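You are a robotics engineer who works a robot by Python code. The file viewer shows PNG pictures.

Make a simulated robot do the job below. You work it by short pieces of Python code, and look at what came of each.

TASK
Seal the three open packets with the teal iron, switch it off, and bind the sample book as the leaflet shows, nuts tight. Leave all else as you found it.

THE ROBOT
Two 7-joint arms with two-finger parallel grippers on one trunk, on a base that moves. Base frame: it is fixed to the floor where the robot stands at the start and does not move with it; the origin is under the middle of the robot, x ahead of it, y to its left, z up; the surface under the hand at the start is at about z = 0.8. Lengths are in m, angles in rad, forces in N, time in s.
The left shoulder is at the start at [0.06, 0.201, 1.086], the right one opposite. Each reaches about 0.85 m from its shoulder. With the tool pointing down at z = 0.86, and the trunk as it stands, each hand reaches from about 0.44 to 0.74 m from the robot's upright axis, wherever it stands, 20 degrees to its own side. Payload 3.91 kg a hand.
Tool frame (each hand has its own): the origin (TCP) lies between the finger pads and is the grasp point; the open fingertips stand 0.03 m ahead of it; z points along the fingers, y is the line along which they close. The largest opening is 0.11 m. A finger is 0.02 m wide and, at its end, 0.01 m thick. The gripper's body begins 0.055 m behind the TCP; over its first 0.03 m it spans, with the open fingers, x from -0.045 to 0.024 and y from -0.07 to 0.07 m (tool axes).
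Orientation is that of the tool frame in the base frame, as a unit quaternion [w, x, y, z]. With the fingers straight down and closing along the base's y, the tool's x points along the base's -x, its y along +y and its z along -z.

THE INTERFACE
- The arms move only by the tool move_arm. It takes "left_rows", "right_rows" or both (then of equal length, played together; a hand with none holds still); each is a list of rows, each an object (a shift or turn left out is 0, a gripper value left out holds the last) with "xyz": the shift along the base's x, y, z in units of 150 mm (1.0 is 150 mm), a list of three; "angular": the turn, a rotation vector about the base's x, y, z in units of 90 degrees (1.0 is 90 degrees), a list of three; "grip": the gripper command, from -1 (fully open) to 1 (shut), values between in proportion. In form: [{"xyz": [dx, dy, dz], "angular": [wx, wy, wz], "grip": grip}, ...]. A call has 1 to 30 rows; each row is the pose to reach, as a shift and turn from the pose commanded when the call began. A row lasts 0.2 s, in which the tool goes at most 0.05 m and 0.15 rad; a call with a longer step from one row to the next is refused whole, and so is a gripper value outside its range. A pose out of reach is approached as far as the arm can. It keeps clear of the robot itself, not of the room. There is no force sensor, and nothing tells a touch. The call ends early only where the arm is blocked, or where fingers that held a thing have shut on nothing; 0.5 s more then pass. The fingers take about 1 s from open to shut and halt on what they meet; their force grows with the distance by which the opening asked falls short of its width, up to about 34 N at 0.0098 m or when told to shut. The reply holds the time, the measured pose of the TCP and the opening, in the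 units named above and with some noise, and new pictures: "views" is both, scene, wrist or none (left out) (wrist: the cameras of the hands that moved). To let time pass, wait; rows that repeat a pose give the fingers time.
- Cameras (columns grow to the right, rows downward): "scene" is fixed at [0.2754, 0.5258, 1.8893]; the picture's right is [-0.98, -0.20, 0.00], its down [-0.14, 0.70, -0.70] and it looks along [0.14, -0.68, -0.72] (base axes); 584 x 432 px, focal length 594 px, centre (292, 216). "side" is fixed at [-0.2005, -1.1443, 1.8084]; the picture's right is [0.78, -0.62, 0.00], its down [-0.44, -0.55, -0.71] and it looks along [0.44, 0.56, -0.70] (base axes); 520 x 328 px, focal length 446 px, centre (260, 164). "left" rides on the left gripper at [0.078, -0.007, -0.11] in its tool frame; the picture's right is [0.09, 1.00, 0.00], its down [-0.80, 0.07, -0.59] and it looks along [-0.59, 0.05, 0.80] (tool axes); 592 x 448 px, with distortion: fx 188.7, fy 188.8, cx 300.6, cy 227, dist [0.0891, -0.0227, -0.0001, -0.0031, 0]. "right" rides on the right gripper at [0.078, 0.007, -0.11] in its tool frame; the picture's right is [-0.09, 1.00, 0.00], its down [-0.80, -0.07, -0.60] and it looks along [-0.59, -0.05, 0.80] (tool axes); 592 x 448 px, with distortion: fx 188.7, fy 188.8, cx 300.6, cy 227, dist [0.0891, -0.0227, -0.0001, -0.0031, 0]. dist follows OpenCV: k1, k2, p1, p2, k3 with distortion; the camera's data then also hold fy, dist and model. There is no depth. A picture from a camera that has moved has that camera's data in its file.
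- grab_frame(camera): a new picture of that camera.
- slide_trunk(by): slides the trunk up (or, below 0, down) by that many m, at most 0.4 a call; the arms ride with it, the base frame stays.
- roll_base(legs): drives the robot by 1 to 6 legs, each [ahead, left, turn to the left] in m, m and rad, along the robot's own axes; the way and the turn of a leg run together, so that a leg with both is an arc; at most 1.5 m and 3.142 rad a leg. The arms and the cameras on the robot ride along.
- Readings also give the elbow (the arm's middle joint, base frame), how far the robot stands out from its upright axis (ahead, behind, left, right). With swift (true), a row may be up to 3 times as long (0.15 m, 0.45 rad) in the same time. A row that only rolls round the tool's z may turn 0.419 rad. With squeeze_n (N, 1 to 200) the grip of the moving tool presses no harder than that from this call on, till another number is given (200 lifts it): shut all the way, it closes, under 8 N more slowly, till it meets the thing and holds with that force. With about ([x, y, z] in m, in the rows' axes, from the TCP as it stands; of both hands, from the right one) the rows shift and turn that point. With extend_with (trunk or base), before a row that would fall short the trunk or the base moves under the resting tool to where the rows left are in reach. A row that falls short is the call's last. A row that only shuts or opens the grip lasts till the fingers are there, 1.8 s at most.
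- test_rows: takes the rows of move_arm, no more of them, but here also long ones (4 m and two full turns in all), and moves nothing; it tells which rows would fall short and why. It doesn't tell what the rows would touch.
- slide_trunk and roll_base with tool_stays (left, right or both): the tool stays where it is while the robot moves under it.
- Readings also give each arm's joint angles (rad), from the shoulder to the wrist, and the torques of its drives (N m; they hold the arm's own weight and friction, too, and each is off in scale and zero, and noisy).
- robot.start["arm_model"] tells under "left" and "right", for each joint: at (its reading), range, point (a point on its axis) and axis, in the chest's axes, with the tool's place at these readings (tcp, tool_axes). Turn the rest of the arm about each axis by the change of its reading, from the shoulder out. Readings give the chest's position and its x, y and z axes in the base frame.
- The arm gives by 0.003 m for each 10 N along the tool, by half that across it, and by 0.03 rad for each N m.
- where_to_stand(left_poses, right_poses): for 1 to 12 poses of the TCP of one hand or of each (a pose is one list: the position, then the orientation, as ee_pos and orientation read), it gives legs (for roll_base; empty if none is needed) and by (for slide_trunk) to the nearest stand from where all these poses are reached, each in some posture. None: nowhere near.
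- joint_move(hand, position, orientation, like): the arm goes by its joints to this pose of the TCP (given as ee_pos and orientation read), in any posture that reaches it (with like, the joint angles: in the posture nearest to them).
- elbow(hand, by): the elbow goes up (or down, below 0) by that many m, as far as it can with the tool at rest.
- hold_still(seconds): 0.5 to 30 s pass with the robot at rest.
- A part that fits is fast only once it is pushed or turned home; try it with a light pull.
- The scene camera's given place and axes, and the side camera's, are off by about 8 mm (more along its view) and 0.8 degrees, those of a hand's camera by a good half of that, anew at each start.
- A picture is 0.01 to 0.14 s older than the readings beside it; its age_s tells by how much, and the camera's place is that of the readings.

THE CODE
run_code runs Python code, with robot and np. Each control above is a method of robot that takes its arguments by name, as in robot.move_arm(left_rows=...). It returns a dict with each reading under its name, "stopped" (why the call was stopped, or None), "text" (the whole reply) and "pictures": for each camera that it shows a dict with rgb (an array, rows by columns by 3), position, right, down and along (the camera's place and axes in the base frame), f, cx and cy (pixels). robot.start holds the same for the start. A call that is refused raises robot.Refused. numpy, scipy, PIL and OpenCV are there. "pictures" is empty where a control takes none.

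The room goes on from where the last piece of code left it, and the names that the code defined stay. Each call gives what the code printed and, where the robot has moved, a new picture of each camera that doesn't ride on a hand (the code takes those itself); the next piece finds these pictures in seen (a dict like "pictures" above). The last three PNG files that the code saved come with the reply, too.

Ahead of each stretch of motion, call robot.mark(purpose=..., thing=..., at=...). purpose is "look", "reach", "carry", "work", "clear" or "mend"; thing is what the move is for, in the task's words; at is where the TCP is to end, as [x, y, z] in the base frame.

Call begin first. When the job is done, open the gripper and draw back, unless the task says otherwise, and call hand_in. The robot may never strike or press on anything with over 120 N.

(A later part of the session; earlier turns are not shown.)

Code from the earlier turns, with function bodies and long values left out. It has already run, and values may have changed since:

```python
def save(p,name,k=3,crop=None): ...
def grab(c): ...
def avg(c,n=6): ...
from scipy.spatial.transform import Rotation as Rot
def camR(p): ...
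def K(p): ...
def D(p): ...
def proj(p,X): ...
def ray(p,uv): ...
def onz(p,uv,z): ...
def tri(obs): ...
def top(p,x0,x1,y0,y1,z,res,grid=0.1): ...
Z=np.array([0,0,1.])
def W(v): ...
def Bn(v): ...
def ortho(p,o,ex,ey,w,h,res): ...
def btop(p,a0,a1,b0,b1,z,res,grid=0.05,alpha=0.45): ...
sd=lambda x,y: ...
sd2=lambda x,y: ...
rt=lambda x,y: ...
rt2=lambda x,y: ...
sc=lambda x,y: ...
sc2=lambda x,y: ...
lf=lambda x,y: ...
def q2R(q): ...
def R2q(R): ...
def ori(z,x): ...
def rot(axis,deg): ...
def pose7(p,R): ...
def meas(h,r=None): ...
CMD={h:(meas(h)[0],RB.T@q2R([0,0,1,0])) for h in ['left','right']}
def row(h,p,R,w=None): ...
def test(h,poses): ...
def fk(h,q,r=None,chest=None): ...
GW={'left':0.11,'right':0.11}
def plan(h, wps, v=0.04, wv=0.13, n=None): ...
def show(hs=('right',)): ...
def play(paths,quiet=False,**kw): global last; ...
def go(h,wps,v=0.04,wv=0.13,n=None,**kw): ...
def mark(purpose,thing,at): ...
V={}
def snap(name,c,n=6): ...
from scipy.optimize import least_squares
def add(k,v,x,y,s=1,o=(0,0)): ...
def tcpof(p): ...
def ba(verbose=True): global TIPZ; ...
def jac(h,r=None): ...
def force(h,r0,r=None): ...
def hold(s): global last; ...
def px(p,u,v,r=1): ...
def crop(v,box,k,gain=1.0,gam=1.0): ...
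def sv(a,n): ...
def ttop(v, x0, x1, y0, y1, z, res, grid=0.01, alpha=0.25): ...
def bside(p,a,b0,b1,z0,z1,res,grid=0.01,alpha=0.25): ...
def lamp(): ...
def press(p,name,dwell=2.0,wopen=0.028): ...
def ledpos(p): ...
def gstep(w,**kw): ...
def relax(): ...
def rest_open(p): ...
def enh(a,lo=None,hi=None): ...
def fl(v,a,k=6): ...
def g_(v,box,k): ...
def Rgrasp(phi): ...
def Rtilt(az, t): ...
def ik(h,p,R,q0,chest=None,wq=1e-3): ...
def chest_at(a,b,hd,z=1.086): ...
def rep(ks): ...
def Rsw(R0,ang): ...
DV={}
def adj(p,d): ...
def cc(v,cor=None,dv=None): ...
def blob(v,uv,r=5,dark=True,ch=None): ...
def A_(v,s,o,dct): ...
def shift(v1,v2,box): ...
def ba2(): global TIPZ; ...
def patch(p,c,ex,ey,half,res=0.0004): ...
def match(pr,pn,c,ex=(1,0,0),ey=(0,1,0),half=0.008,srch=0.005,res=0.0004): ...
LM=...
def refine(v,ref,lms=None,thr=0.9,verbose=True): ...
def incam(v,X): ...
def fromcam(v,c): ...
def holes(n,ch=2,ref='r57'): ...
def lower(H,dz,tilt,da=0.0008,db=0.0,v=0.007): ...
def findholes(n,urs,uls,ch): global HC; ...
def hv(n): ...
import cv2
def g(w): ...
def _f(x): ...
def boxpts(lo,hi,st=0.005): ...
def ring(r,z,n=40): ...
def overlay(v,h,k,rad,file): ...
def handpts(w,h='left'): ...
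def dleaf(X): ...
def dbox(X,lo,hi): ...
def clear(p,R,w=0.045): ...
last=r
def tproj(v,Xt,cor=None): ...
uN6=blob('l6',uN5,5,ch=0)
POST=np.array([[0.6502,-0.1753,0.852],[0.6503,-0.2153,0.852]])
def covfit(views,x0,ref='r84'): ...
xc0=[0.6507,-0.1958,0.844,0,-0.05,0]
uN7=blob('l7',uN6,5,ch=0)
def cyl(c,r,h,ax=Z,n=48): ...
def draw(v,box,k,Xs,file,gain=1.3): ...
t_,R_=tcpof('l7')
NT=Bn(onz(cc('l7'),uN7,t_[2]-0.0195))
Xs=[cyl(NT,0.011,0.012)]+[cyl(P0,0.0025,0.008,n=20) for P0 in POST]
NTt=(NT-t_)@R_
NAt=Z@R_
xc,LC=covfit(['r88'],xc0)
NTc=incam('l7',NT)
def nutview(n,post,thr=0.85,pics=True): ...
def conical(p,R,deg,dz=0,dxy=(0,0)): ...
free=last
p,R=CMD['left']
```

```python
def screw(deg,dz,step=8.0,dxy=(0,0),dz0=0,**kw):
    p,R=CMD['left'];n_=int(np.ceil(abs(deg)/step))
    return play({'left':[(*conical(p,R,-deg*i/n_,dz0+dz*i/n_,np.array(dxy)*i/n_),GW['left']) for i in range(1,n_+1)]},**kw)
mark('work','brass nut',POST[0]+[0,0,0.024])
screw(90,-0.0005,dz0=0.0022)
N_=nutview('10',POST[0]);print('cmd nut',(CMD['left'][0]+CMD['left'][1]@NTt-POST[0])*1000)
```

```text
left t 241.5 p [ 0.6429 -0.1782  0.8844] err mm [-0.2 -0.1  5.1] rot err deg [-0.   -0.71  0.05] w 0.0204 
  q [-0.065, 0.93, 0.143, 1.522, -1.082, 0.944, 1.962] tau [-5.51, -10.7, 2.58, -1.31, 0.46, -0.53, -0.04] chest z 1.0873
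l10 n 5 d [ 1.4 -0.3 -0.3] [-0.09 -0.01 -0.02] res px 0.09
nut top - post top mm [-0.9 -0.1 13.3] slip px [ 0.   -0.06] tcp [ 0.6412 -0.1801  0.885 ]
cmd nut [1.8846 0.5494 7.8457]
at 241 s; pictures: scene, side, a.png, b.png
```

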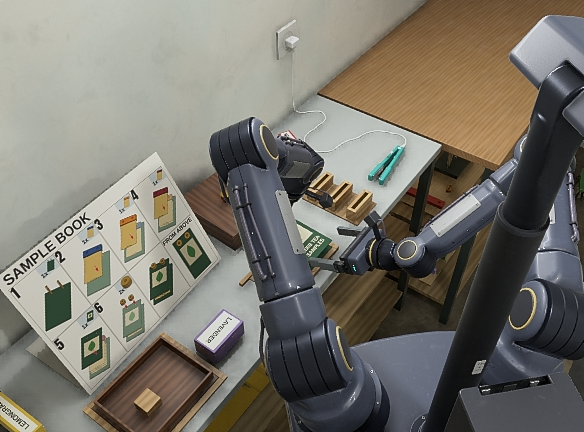

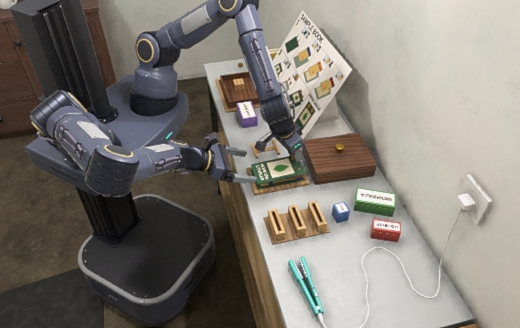

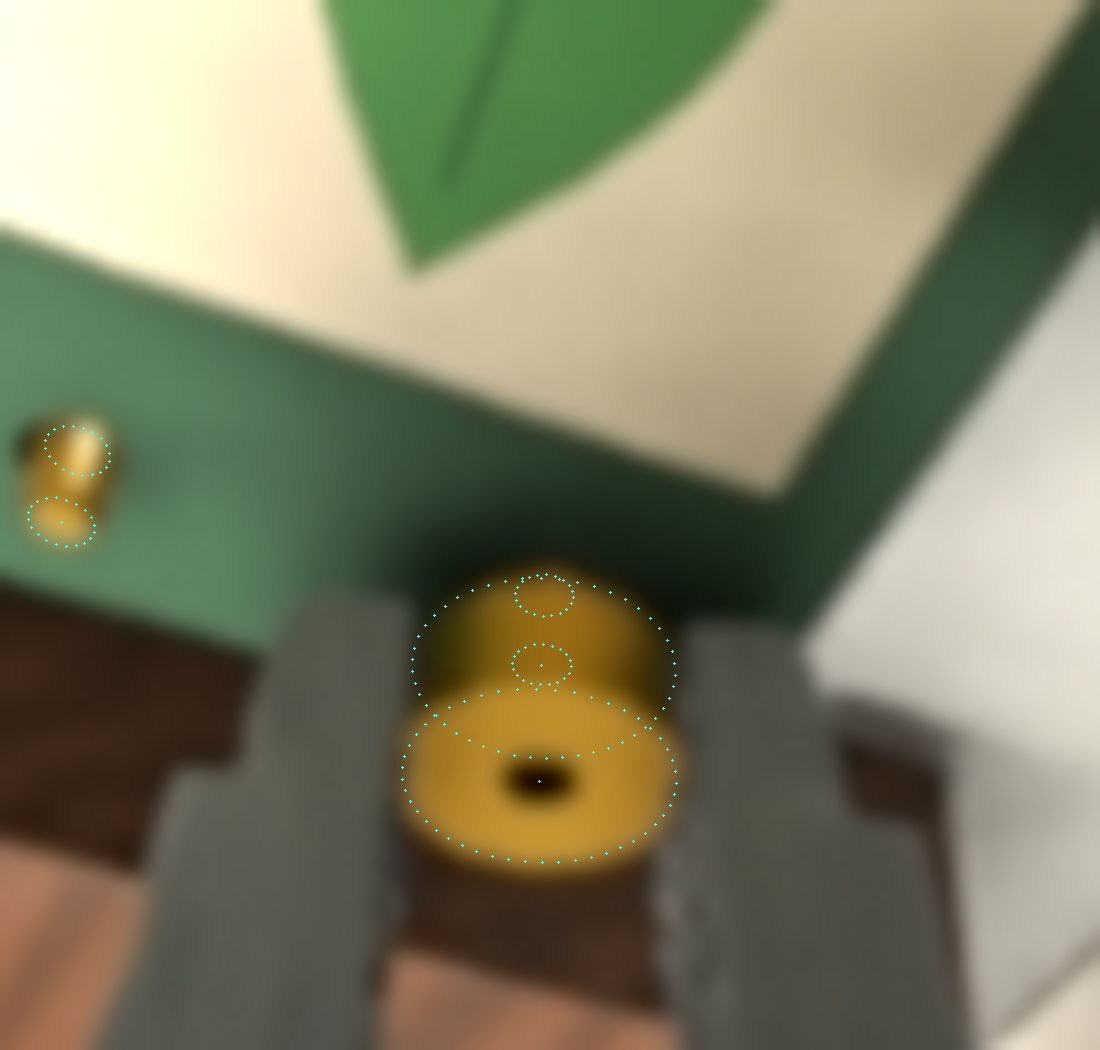

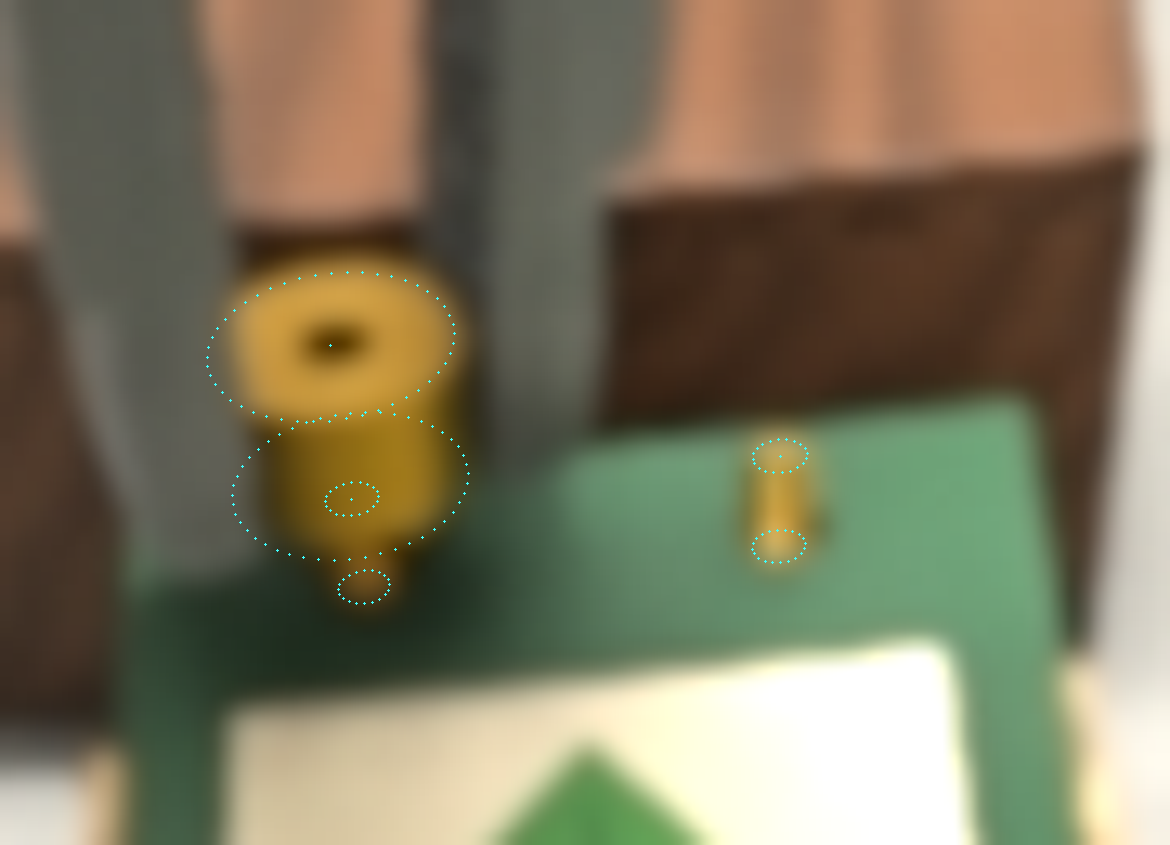

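```python
screw(90,0.0)
N_=nutview('11',POST[0]);print('cmd nut',(CMD['left'][0]+CMD['left'][1]@NTt-POST[0])*1000);save(V['l11'],'c.png',2)
```

```text
left t 244.2 p [ 0.6474 -0.1678  0.885 ] err mm [-1.3 -2.   5.7] rot err deg [-0.87 -0.23  0.27] w 0.0204 
  q [0.473, 0.853, 0.578, 1.691, -1.112, 0.606, 0.218] tau [-4.73, -11.96, 2.56, -0.77, 0.01, 0.25, 0.02] chest z 1.087
l11 n 6 d [ 1.1 -2.  -5.8] [ 0.02 -0.04  0.03] res px 0.21
nut top - post top mm [ 0.6  4.1 15. ] slip px [ 0.08 -0.  ] tcp [ 0.6484 -0.1679  0.8849]
cmd nut [1.8846 0.5494 7.8457]
at 244 s; pictures: scene, side, a.png, b.png, c.png
```

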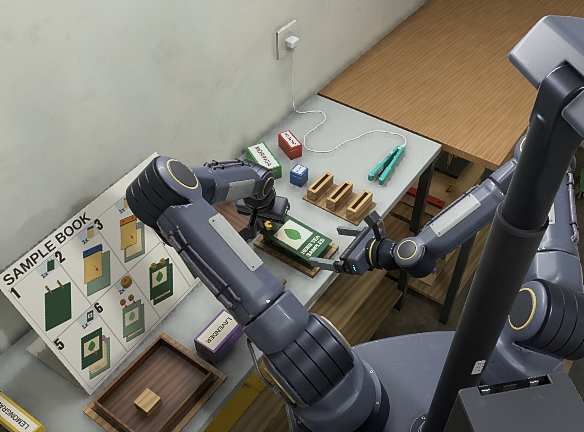

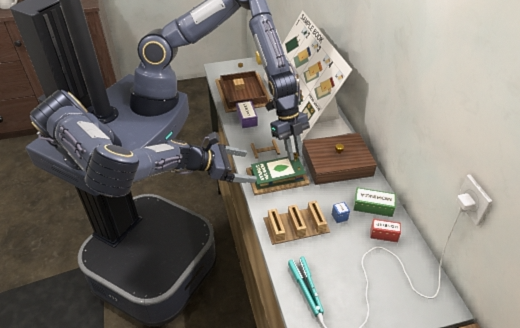

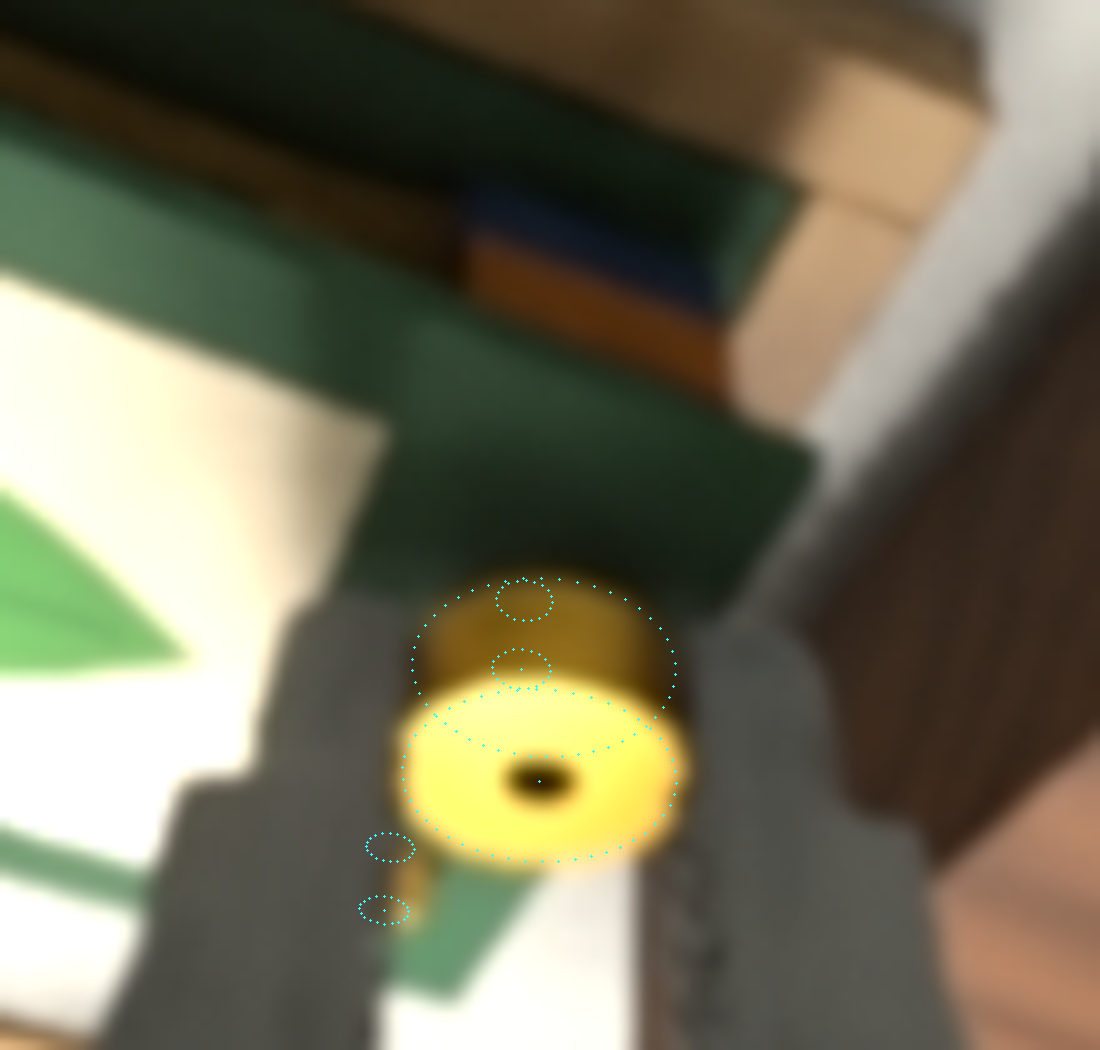

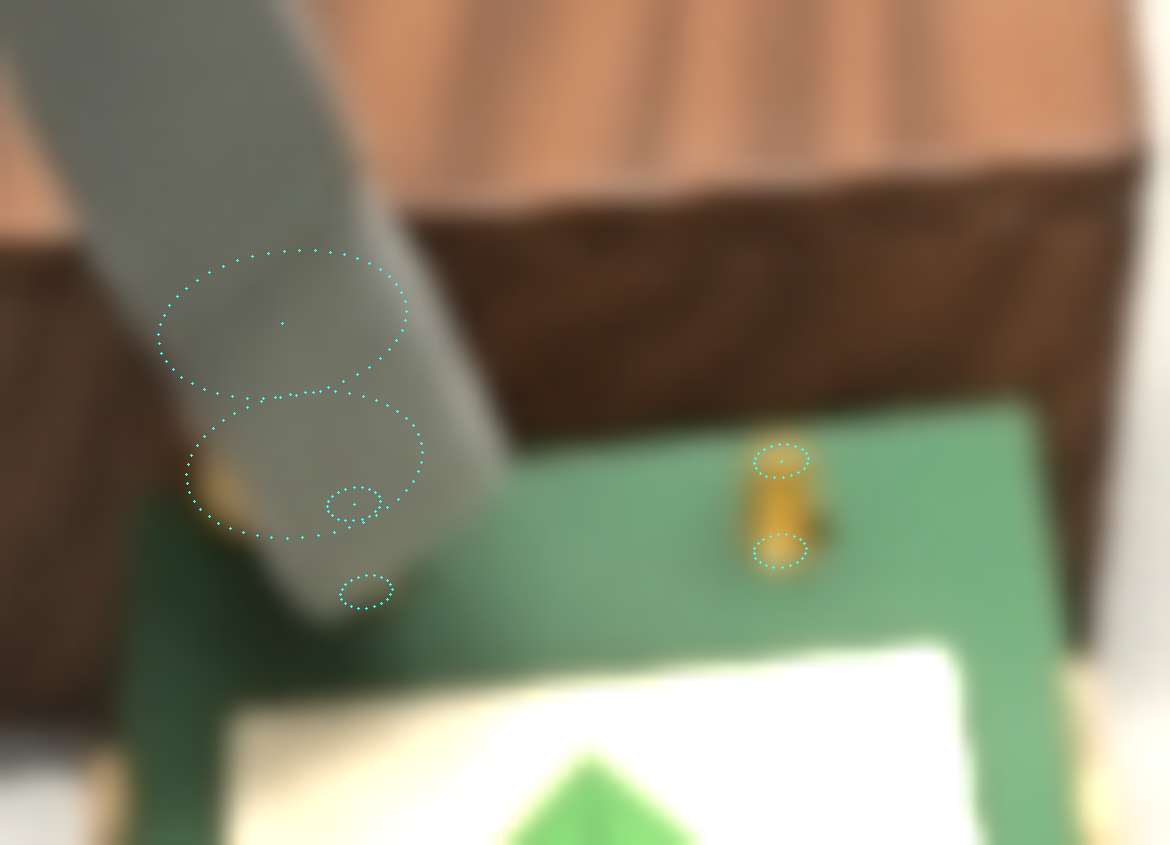

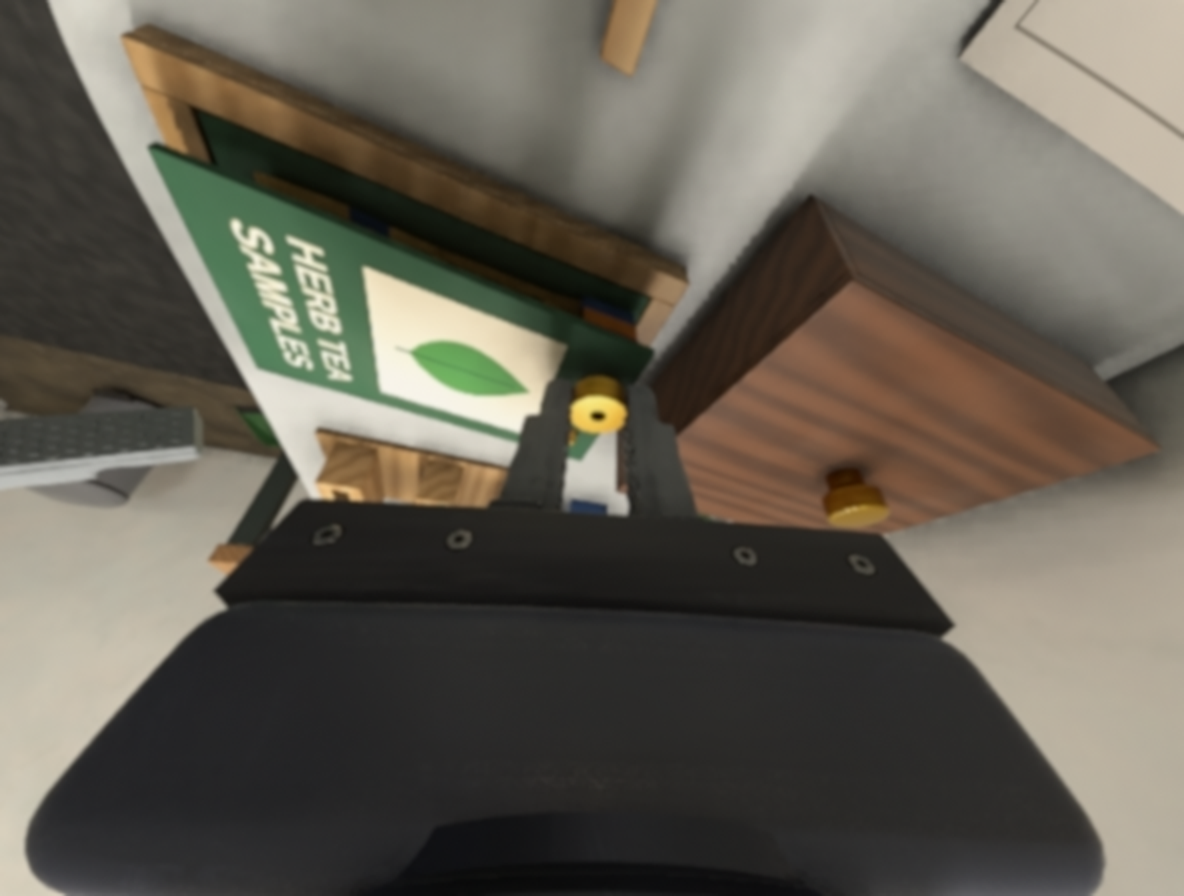

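```python
snap('scene95','scene',10)
def shift(v1,v2,uv,r=6):
    k=8;A_=cv2.resize(np.asarray(V[v1]['rgb'],np.float32)[int(uv[1])-r-4:int(uv[1])+r+4,int(uv[0])-r-4:int(uv[0])+r+4],None,fx=k,fy=k,interpolation=cv2.INTER_CUBIC)[4*k:-4*k,4*k:-4*k]
    B_=cv2.resize(np.asarray(V[v2]['rgb'],np.float32)[int(uv[1])-r-4:int(uv[1])+r+4,int(uv[0])-r-4:int(uv[0])+r+4],None,fx=k,fy=k,interpolation=cv2.INTER_CUBIC)
    rr=cv2.matchTemplate(B_,A_,cv2.TM_CCOEFF_NORMED);yy,xx=np.unravel_index(rr.argmax(),rr.shape);return (xx/k-4,yy/k-4)
for nm,u_ in {'post-':(320,108),'box r':(348,82),'box l':(235,88),'jig nl':(260,236),'jig nr':(363,231),'leaf':(305,128),'cov nl':(266,210),'cov nr':(353,205),'rack':(410,121)}.items():
    print(nm,[tuple(map(float,shift('r94',v_,u_))) for v_ in ('rr8','rr9','rr10','rr11')])
sv(np.vstack([np.hstack([crop(v_,(265,75,335,130),8,1.4) for v_ in pr_]) for pr_ in (('rr8','rr9'),('rr10','rr11'))]),'a.png')
sv(crop('scene95',(240,195,340,275),11,1.3),'b.png')
for v_ in ('l7','l8','l9','l10','l11'):
    dv_=DV.pop(v_);print(v_,'raw',np.round((fromcam(v_,NTc)-POST[0])*1000,1));DV[v_]=dv_
```

```text
post- [(0.0, -0.125), (0.125, -0.125), (0.125, 0.0), (0.125, 0.25)]
box r [(-0.5, -0.125), (-0.25, 0.125), (-0.25, 0.0), (-0.125, 0.25)]
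box l [(-0.5, 0.0), (0.0, 0.0), (-0.25, 0.0), (0.0, 0.125)]
jig nl [(-0.625, -0.125), (-0.125, -0.125), (-0.125, -0.125), (-0.125, 0.375)]
jig nr [(-0.375, -0.125), (-0.25, -0.125), (-0.125, -0.25), (-0.125, 0.125)]
leaf [(-0.5, 0.125), (-0.25, 0.25), (-0.5, 0.125), (-0.125, 0.25)]
cov nl [(-0.5, 0.0), (-0.125, -0.125), (-0.125, -0.375), (-0.125, 0.25)]
cov nr [(-0.625, -0.25), (-0.25, -0.25), (-0.375, 0.0), (-0.125, 0.375)]
rack [(-0.25, -0.25), (-0.25, 0.0), (-0.125, -0.125), (-0.125, 0.0)]
l7 raw [-1.5 -0.7 34.3]
l8 raw [-0.8 -3.  12.7]
l9 raw [ 0.8 -1.4 12.5]
l10 raw [ 0.1 -1.3 13.6]
l11 raw [ 1.7 -1.9 13.6]
at 244 s; pictures: a.png, b.png
```

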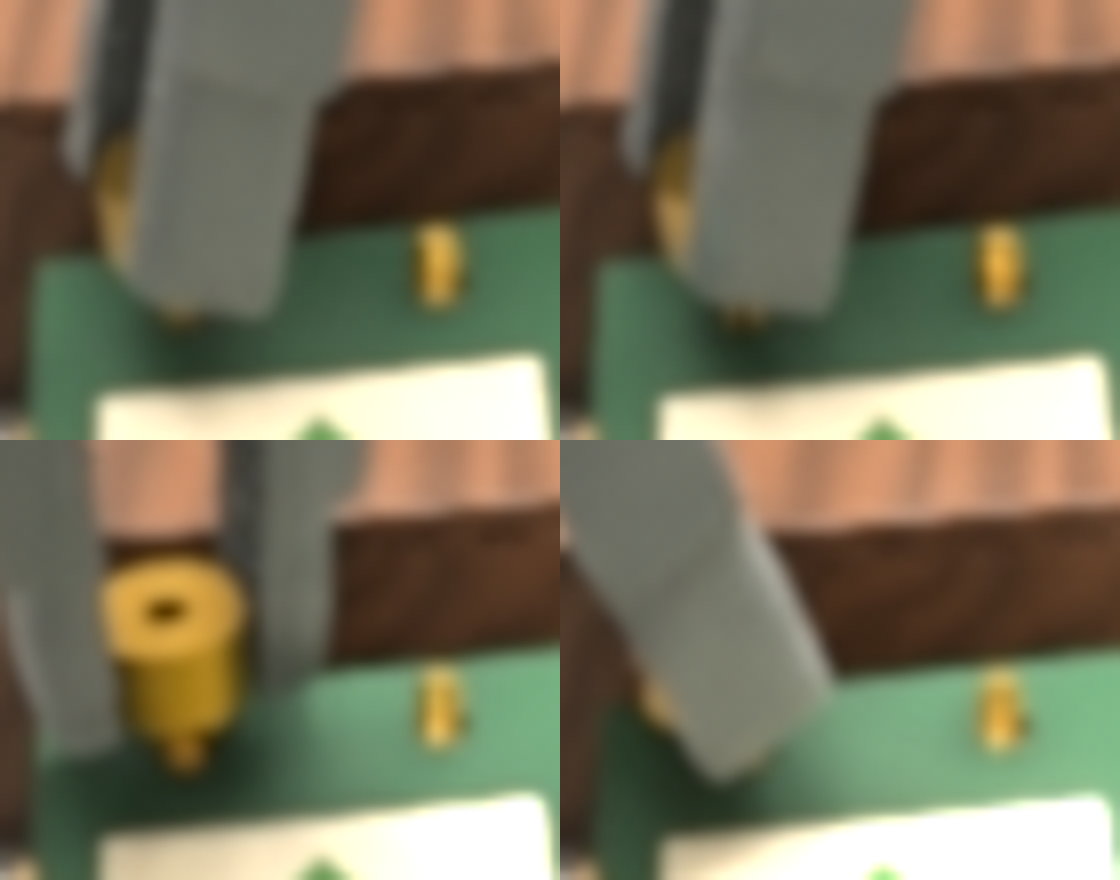

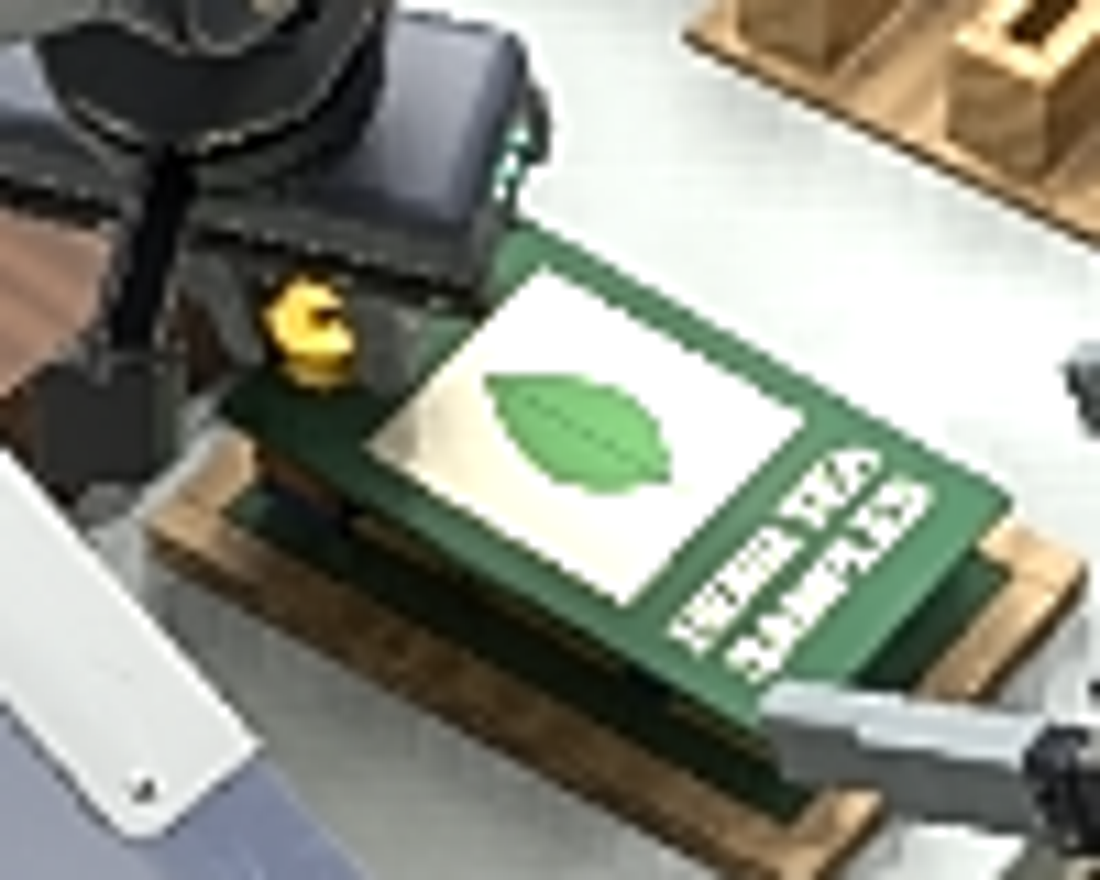

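```python
screw(112,0.0,dxy=(-0.0006,0.0006))
N_=nutview('12',POST[0],pics=False);print('cmd nut',(CMD['left'][0]+CMD['left'][1]@NTt-POST[0])*1000)
DV.pop('l12',None);N_=fromcam('l12',NTc);print('raw',(N_-POST[0])*1000)
Xs=[cyl(N_,0.011,0.0115)]+[cyl(P0,0.0025,0.008,n=20) for P0 in POST]
draw('l12',(245,130,375,235),9,Xs,'a.png',1.0)
sv(np.hstack([crop(v_,(265,80,330,125),9,1.4) for v_ in ('rr10','rr12')]),'b.png');save(V['l12'],'c.png',2)
```

```text
left t 247.4 p [ 0.6602 -0.1764  0.8858] err mm [-0.9 -2.   6.5] rot err deg [-0.21  0.19  0.18] w 0.0204 
  q [0.475, 1.26, 0.972, 1.037, -0.988, 1.548, -2.04] tau [-5.08, -13.51, 2.22, 0.09, -0.19, 0.43, 0.01] chest z 1.0869
l12 n 2 d [-2.  -1.2  0.6] [-0.1   0.05 -0.04] res px 0.06
nut top - post top mm [ 1.   0.7 12.6] slip px [ 0.09 -0.23] tcp [ 0.6605 -0.1768  0.8856]
cmd nut [1.2846 1.1494 7.8457]
raw [ 0.6986 -1.3901 14.1316]
at 247 s; pictures: scene, side, a.png, b.png, c.png
```

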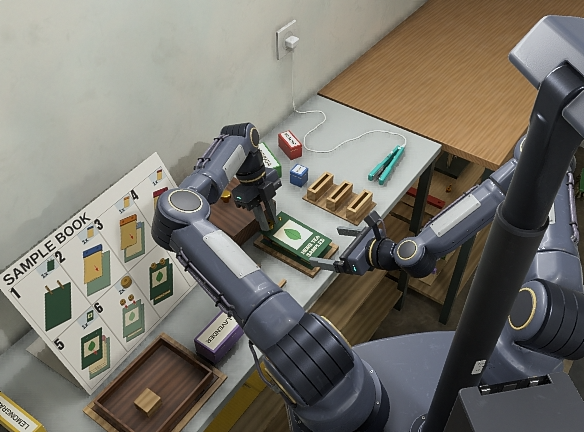

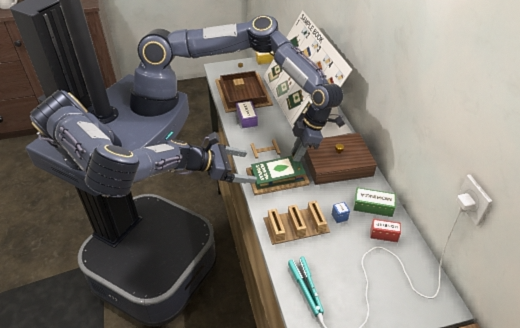

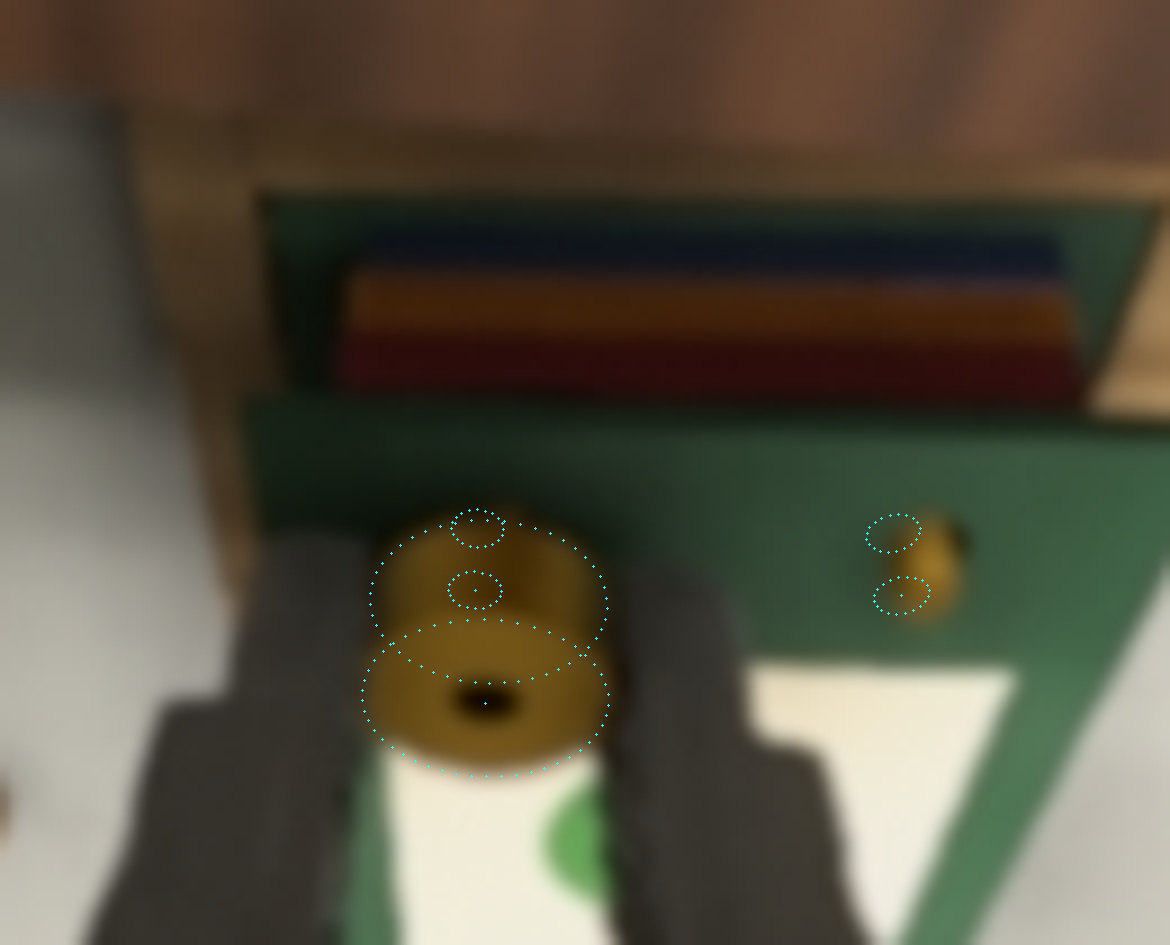

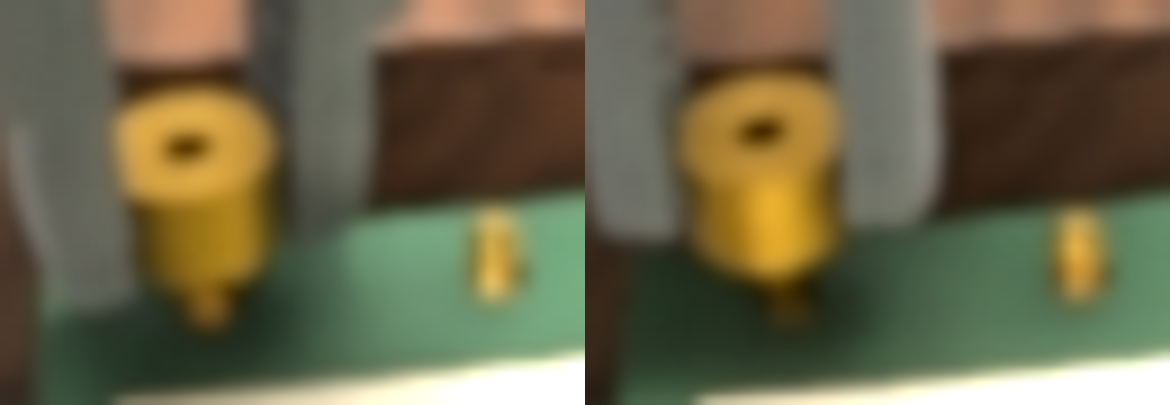

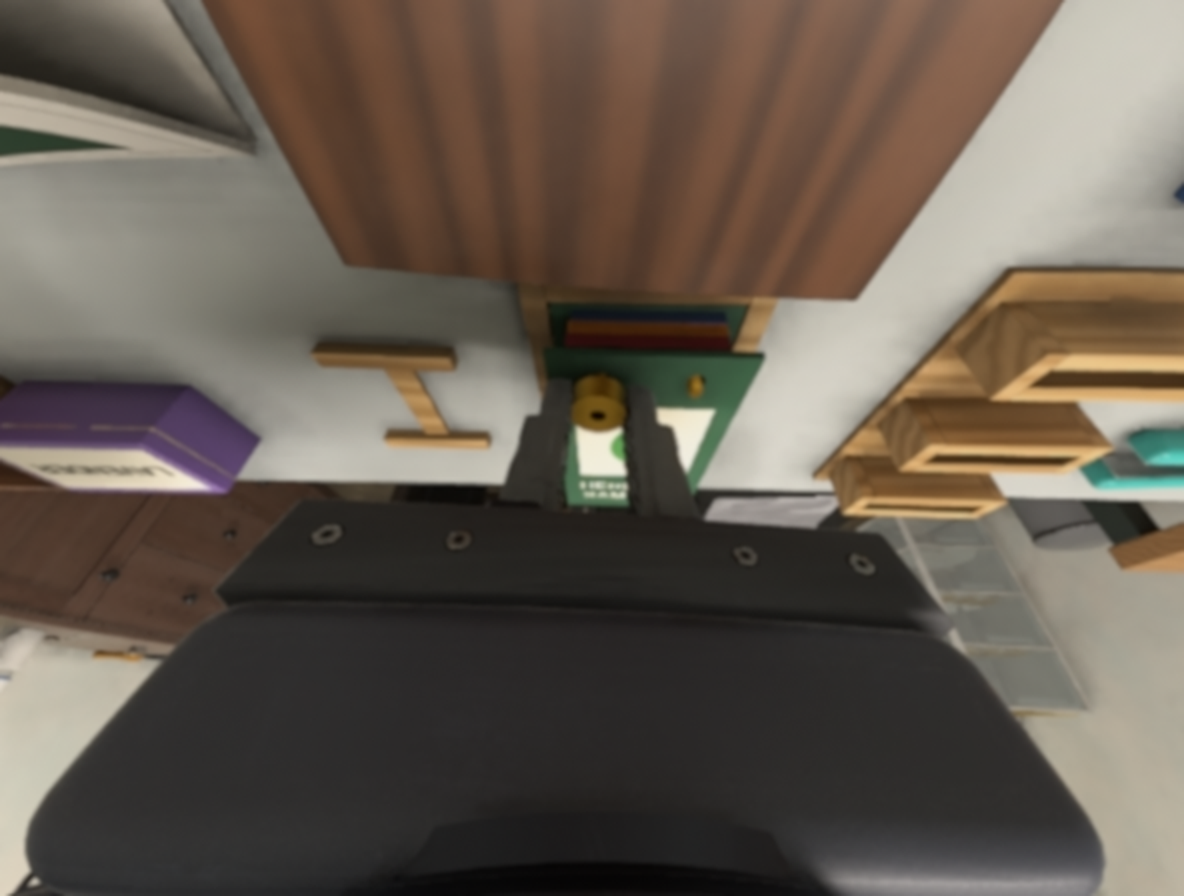

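```python
def reg(v,thr=0.85,sel=None):
    refine(v,'r88',[LC[i] for i in (sel or range(6))],thr=thr)
def hole2(n,sel=None):
    reg('l'+n,sel=sel);reg('rr'+n)
    N0=fromcam('l'+n,NTc);ul=blob('l'+n,proj(cc('l'+n),W(N0)),5,ch=0);ur=blob('rr'+n,proj(cc('rr'+n),W(N0)),3.2,ch=0)
    X,e=tri([(cc('l'+n),ul),(cc('rr'+n),ur)]);print(ul,ur,'tri-post',np.round((Bn(X)-POST[0])*1000,2),e,'rigid',np.round((N0-POST[0])*1000,2));return Bn(X),ul,ur
for u_ in [(219+324/7,72+272/7),(217+770/7,72+225/7)]:
    print('post from r88',Bn(onz(cc('r88'),blob('r88',u_,4,dark=False,ch=1),0.8525)))
X12,ul12,ur12=hole2('12')
X10,ul10,ur10=hole2('10')
print('rr10 at same height',(Bn(onz(cc('rr10'),ur10,X12[2]))-POST[0])*1000,'l10',(Bn(onz(cc('l10'),ul10,X12[2]))-POST[0])*1000)
NTc2=incam('l12',X12);print(NTc,NTc2)
for v_ in ('l7','l8','l9','l10','l12'): print(v_,np.round((fromcam(v_,NTc2)-POST[0])*1000,1))
Xs=[cyl(X12,0.011,0.012)]+[cyl(P0,0.003,0.008,n=20) for P0 in POST]
draw('l12',(275,170,365,225),13,Xs,'a.png',1.5);draw('rr12',(265,80,335,125),16,Xs,'b.png',1.3)
```

```text
post from r88 [ 0.6503 -0.1751  0.8525]
post from r88 [ 0.6501 -0.2151  0.8525]
l12 n 2 d [-2.  -1.2  0.6] [-0.1   0.05 -0.04] res px 0.06
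rr12 n 6 d [-0.6  0.3 -0.2] [ 0.01 -0.07 -0.01] res px 0.15
[299.0282 207.8895] [284.5745  94.739 ] tri-post [ 1.89  0.78 13.11] [array([-0.2,  0. ]), array([ 0.1, -0. ])] rigid [ 1.02  0.74 12.62]
l10 n 5 d [ 1.4 -0.3 -0.3] [-0.09 -0.01 -0.02] res px 0.09
rr10 n 6 d [-0.4  0.5 -0.3] [ 0.02 -0.06 -0.02] res px 0.24
[298.944  208.0602] [285.6999  96.4941] tri-post [ 0.1   0.13 12.2 ] [array([-0.1, -0.2]), array([-0.1, -0.1])] rigid [-0.92 -0.12 13.28]
rr10 at same height [-1.8959 -0.1693 13.1087] l10 [-0.8004 -0.0751 13.1087]
[-0.0013 -0.0152  0.1521] [-0.0014 -0.0153  0.1511]
l7 [-0.2 -0.1 33.5]
l8 [-0.3 -2.  13.2]
l9 [ 0.6 -1.2 12.8]
l10 [-1.7 -0.5 13.8]
l12 [ 1.9  0.8 13.1]
at 247 s; pictures: a.png, b.png
```

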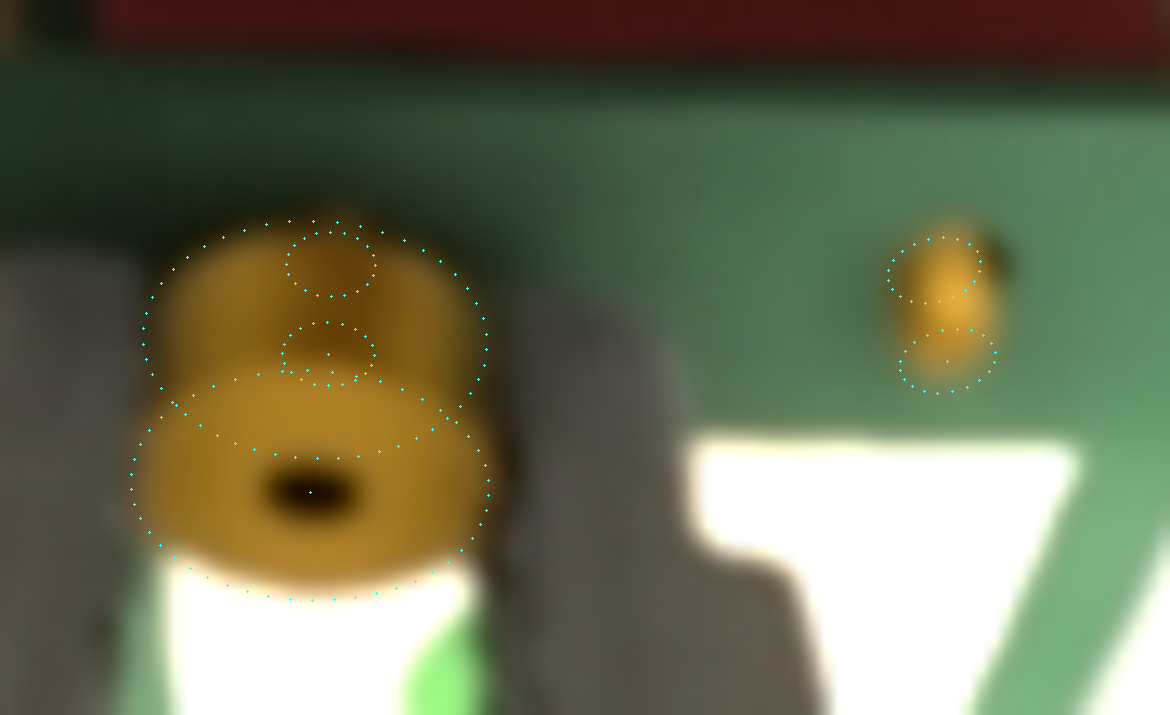

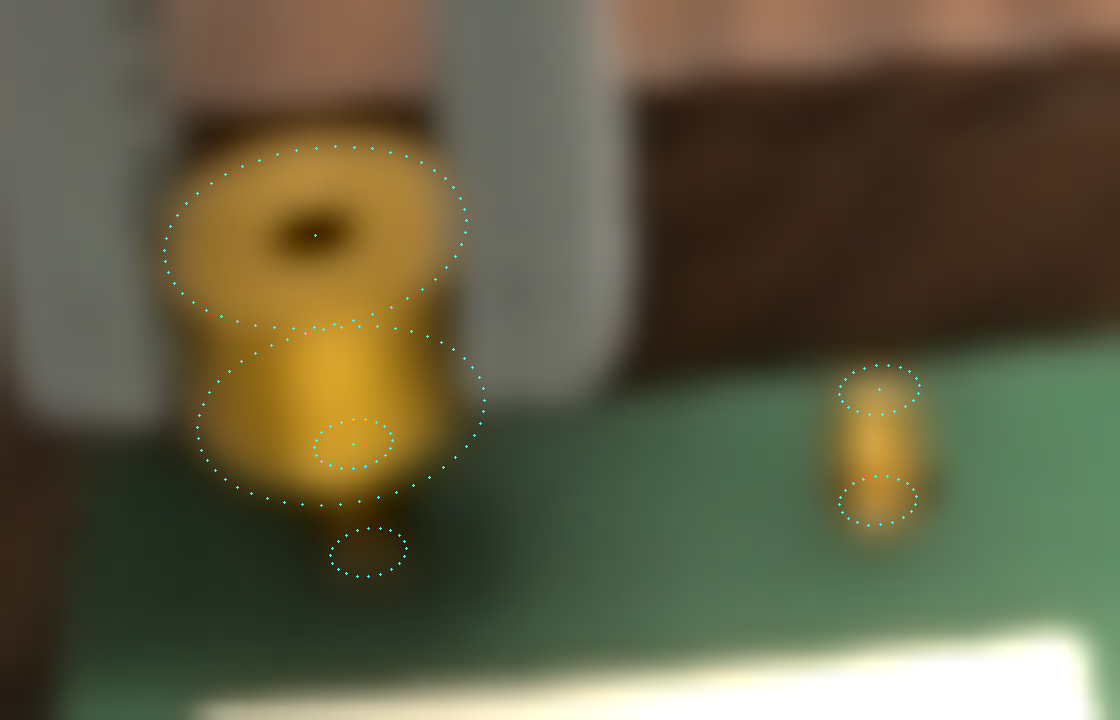

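```python
POST=np.array([[0.6502,-0.1751,0.8525],[0.6502,-0.2151,0.8525]])
NTc=NTc2
dv_=DV.pop('l12');t_,R_=tcpof('l12');NTt=(fromcam('l12',NTc)-t_)@R_;DV['l12']=dv_;print(NTt)
p,R=CMD['left']
mark('mend','brass nut',p+[-0.0016,-0.0006,0.0])
play({'left':[(p+[0,0,0.004],R,0),(p+[-0.0004,0,0.0072],R,0),(p+[-0.0016,-0.0006,0.0072],R,0)]})
free=last
snap('l13','left',8);snap('rr13','right',8)
X13,_,_=hole2('13')
def both(n,X):
    Xs=[cyl(X,0.011,0.012)]+[cyl(P0,0.003,0.008,n=20) for P0 in POST]
    draw('l'+n,(275,170,365,225),13,Xs,'a.png',1.5);draw('rr'+n,(265,80,335,125),16,Xs,'b.png',1.3)
both('13',X13)
```

```text
[-0.0017  0.0005  0.0208]
left t 248.2 p [ 0.6587 -0.1759  0.8873] err mm [-0.8 -1.   0.8] rot err deg [-0.12  0.2   0.05] w 0.0204 
  q [0.475, 1.251, 0.97, 1.049, -0.983, 1.55, -2.035] tau [-7.01, -18.28, 5.96, -1.4, 0.33, 0.12, 0.04] chest z 1.0877
l13 n 2 d [-3.1 -0.9 -0.3] [-0.1   0.11 -0.07] res px 0.17
rr13 n 6 d [-0.4  0.4 -0.3] [-0.   -0.08  0.02] res px 0.18
[298.998 207.896] [283.4954  93.7727] tri-post [-0.03  1.91 15.06] [array([ 0.1, -0. ]), array([-0.1,  0. ])] rigid [ 0.44  2.07 15.46]
at 248 s; pictures: scene, side, a.png, b.png
```

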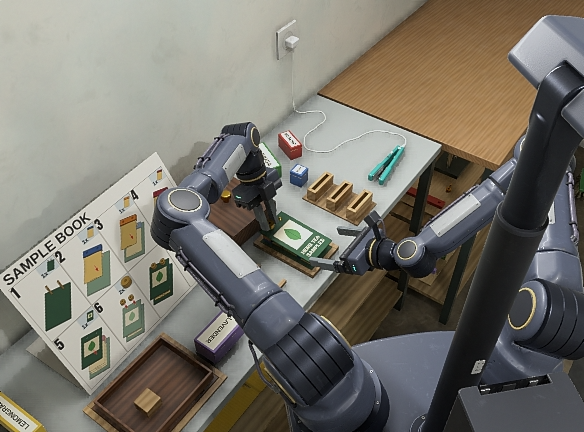

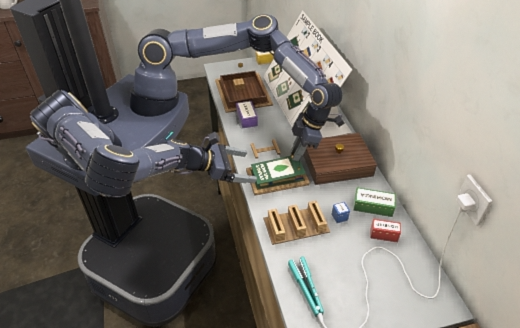

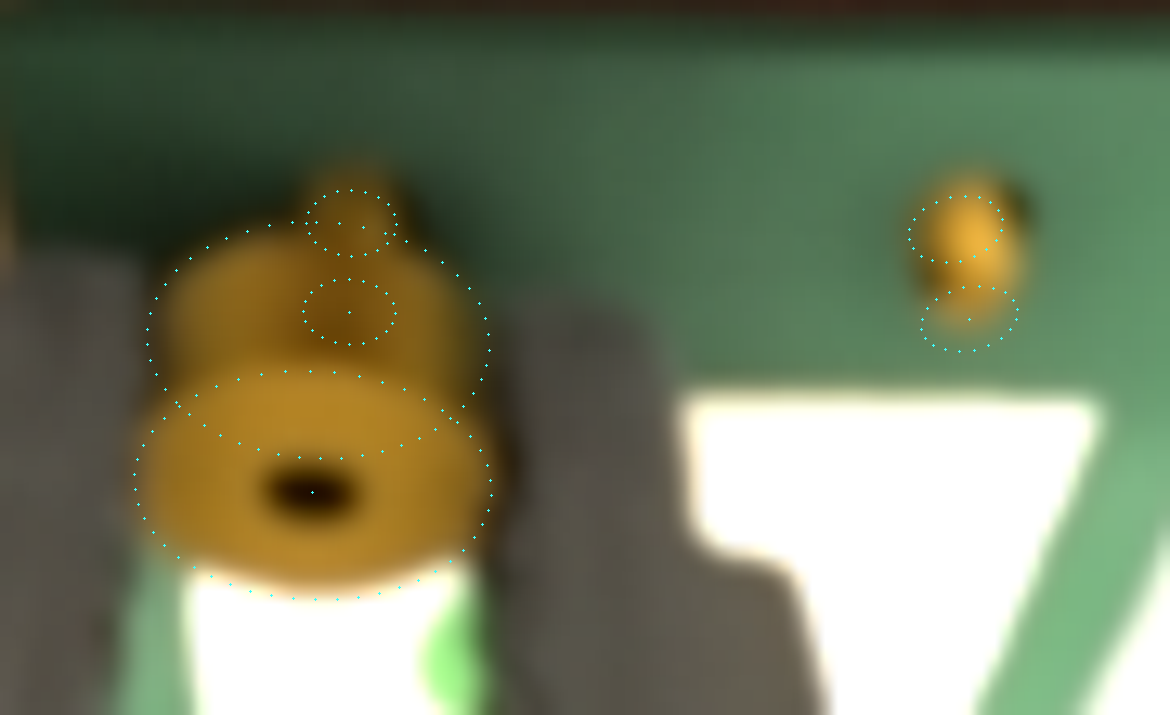

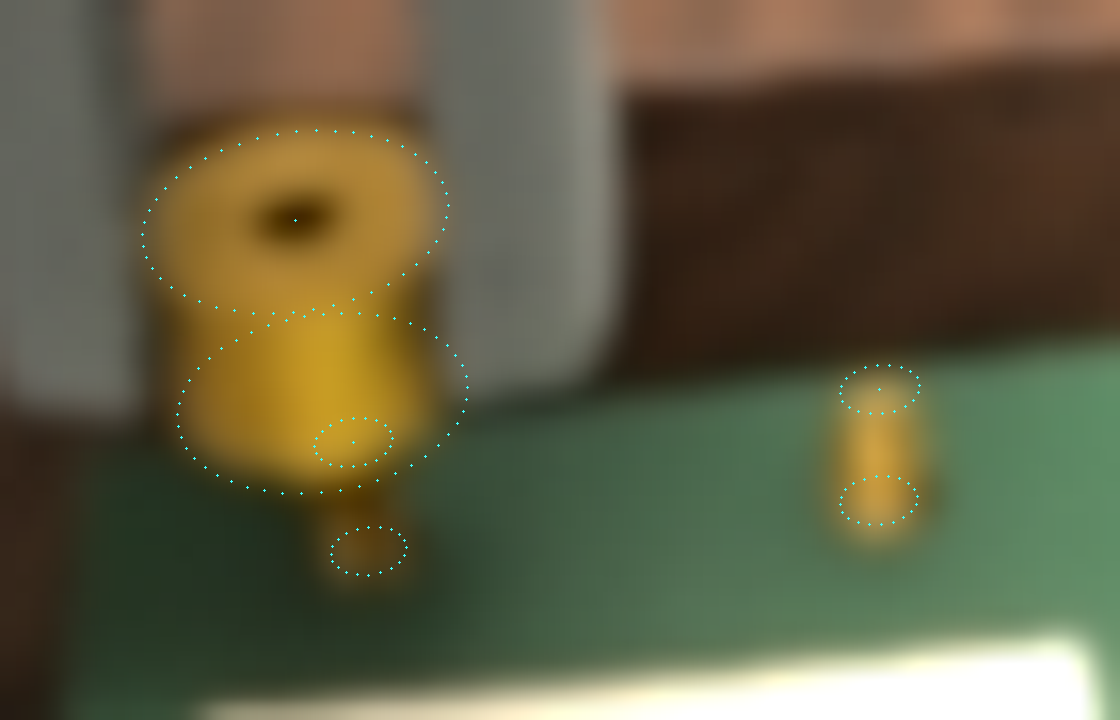

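```python
p,R=CMD['left']
play({'left':[(p+[0,-0.0018,-0.0003],R,0),(p+[0,-0.0019,-0.001],R,0)]})
free=last
snap('l14','left',8);snap('rr14','right',8)
X14,_,_=hole2('14');both('14',X14)
```

```text
left t 249.0 p [ 0.6593 -0.1791  0.887 ] err mm [-0.2 -2.2  1.5] rot err deg [-0.03  0.22 -0.08] w 0.0204 
  q [0.466, 1.257, 0.969, 1.035, -0.983, 1.553, -2.04] tau [-7.48, -17.68, 5.85, -1.6, 0.29, 0.22, -0.01] chest z 1.0878
l14 n 2 d [-3.1 -0.5  0.5] [-0.06  0.06 -0.04] res px 0.06
rr14 n 6 d [-0.5  0.4 -0.3] [ 0.   -0.07  0.01] res px 0.17
[299.0004 207.9014] [285.8881  93.465 ] tri-post [ 0.33 -0.92 14.76] [array([ 0., -0.]), array([-0.,  0.])] rigid [ 0.74 -0.81 15.1 ]
at 249 s; pictures: scene, side, a.png, b.png
```

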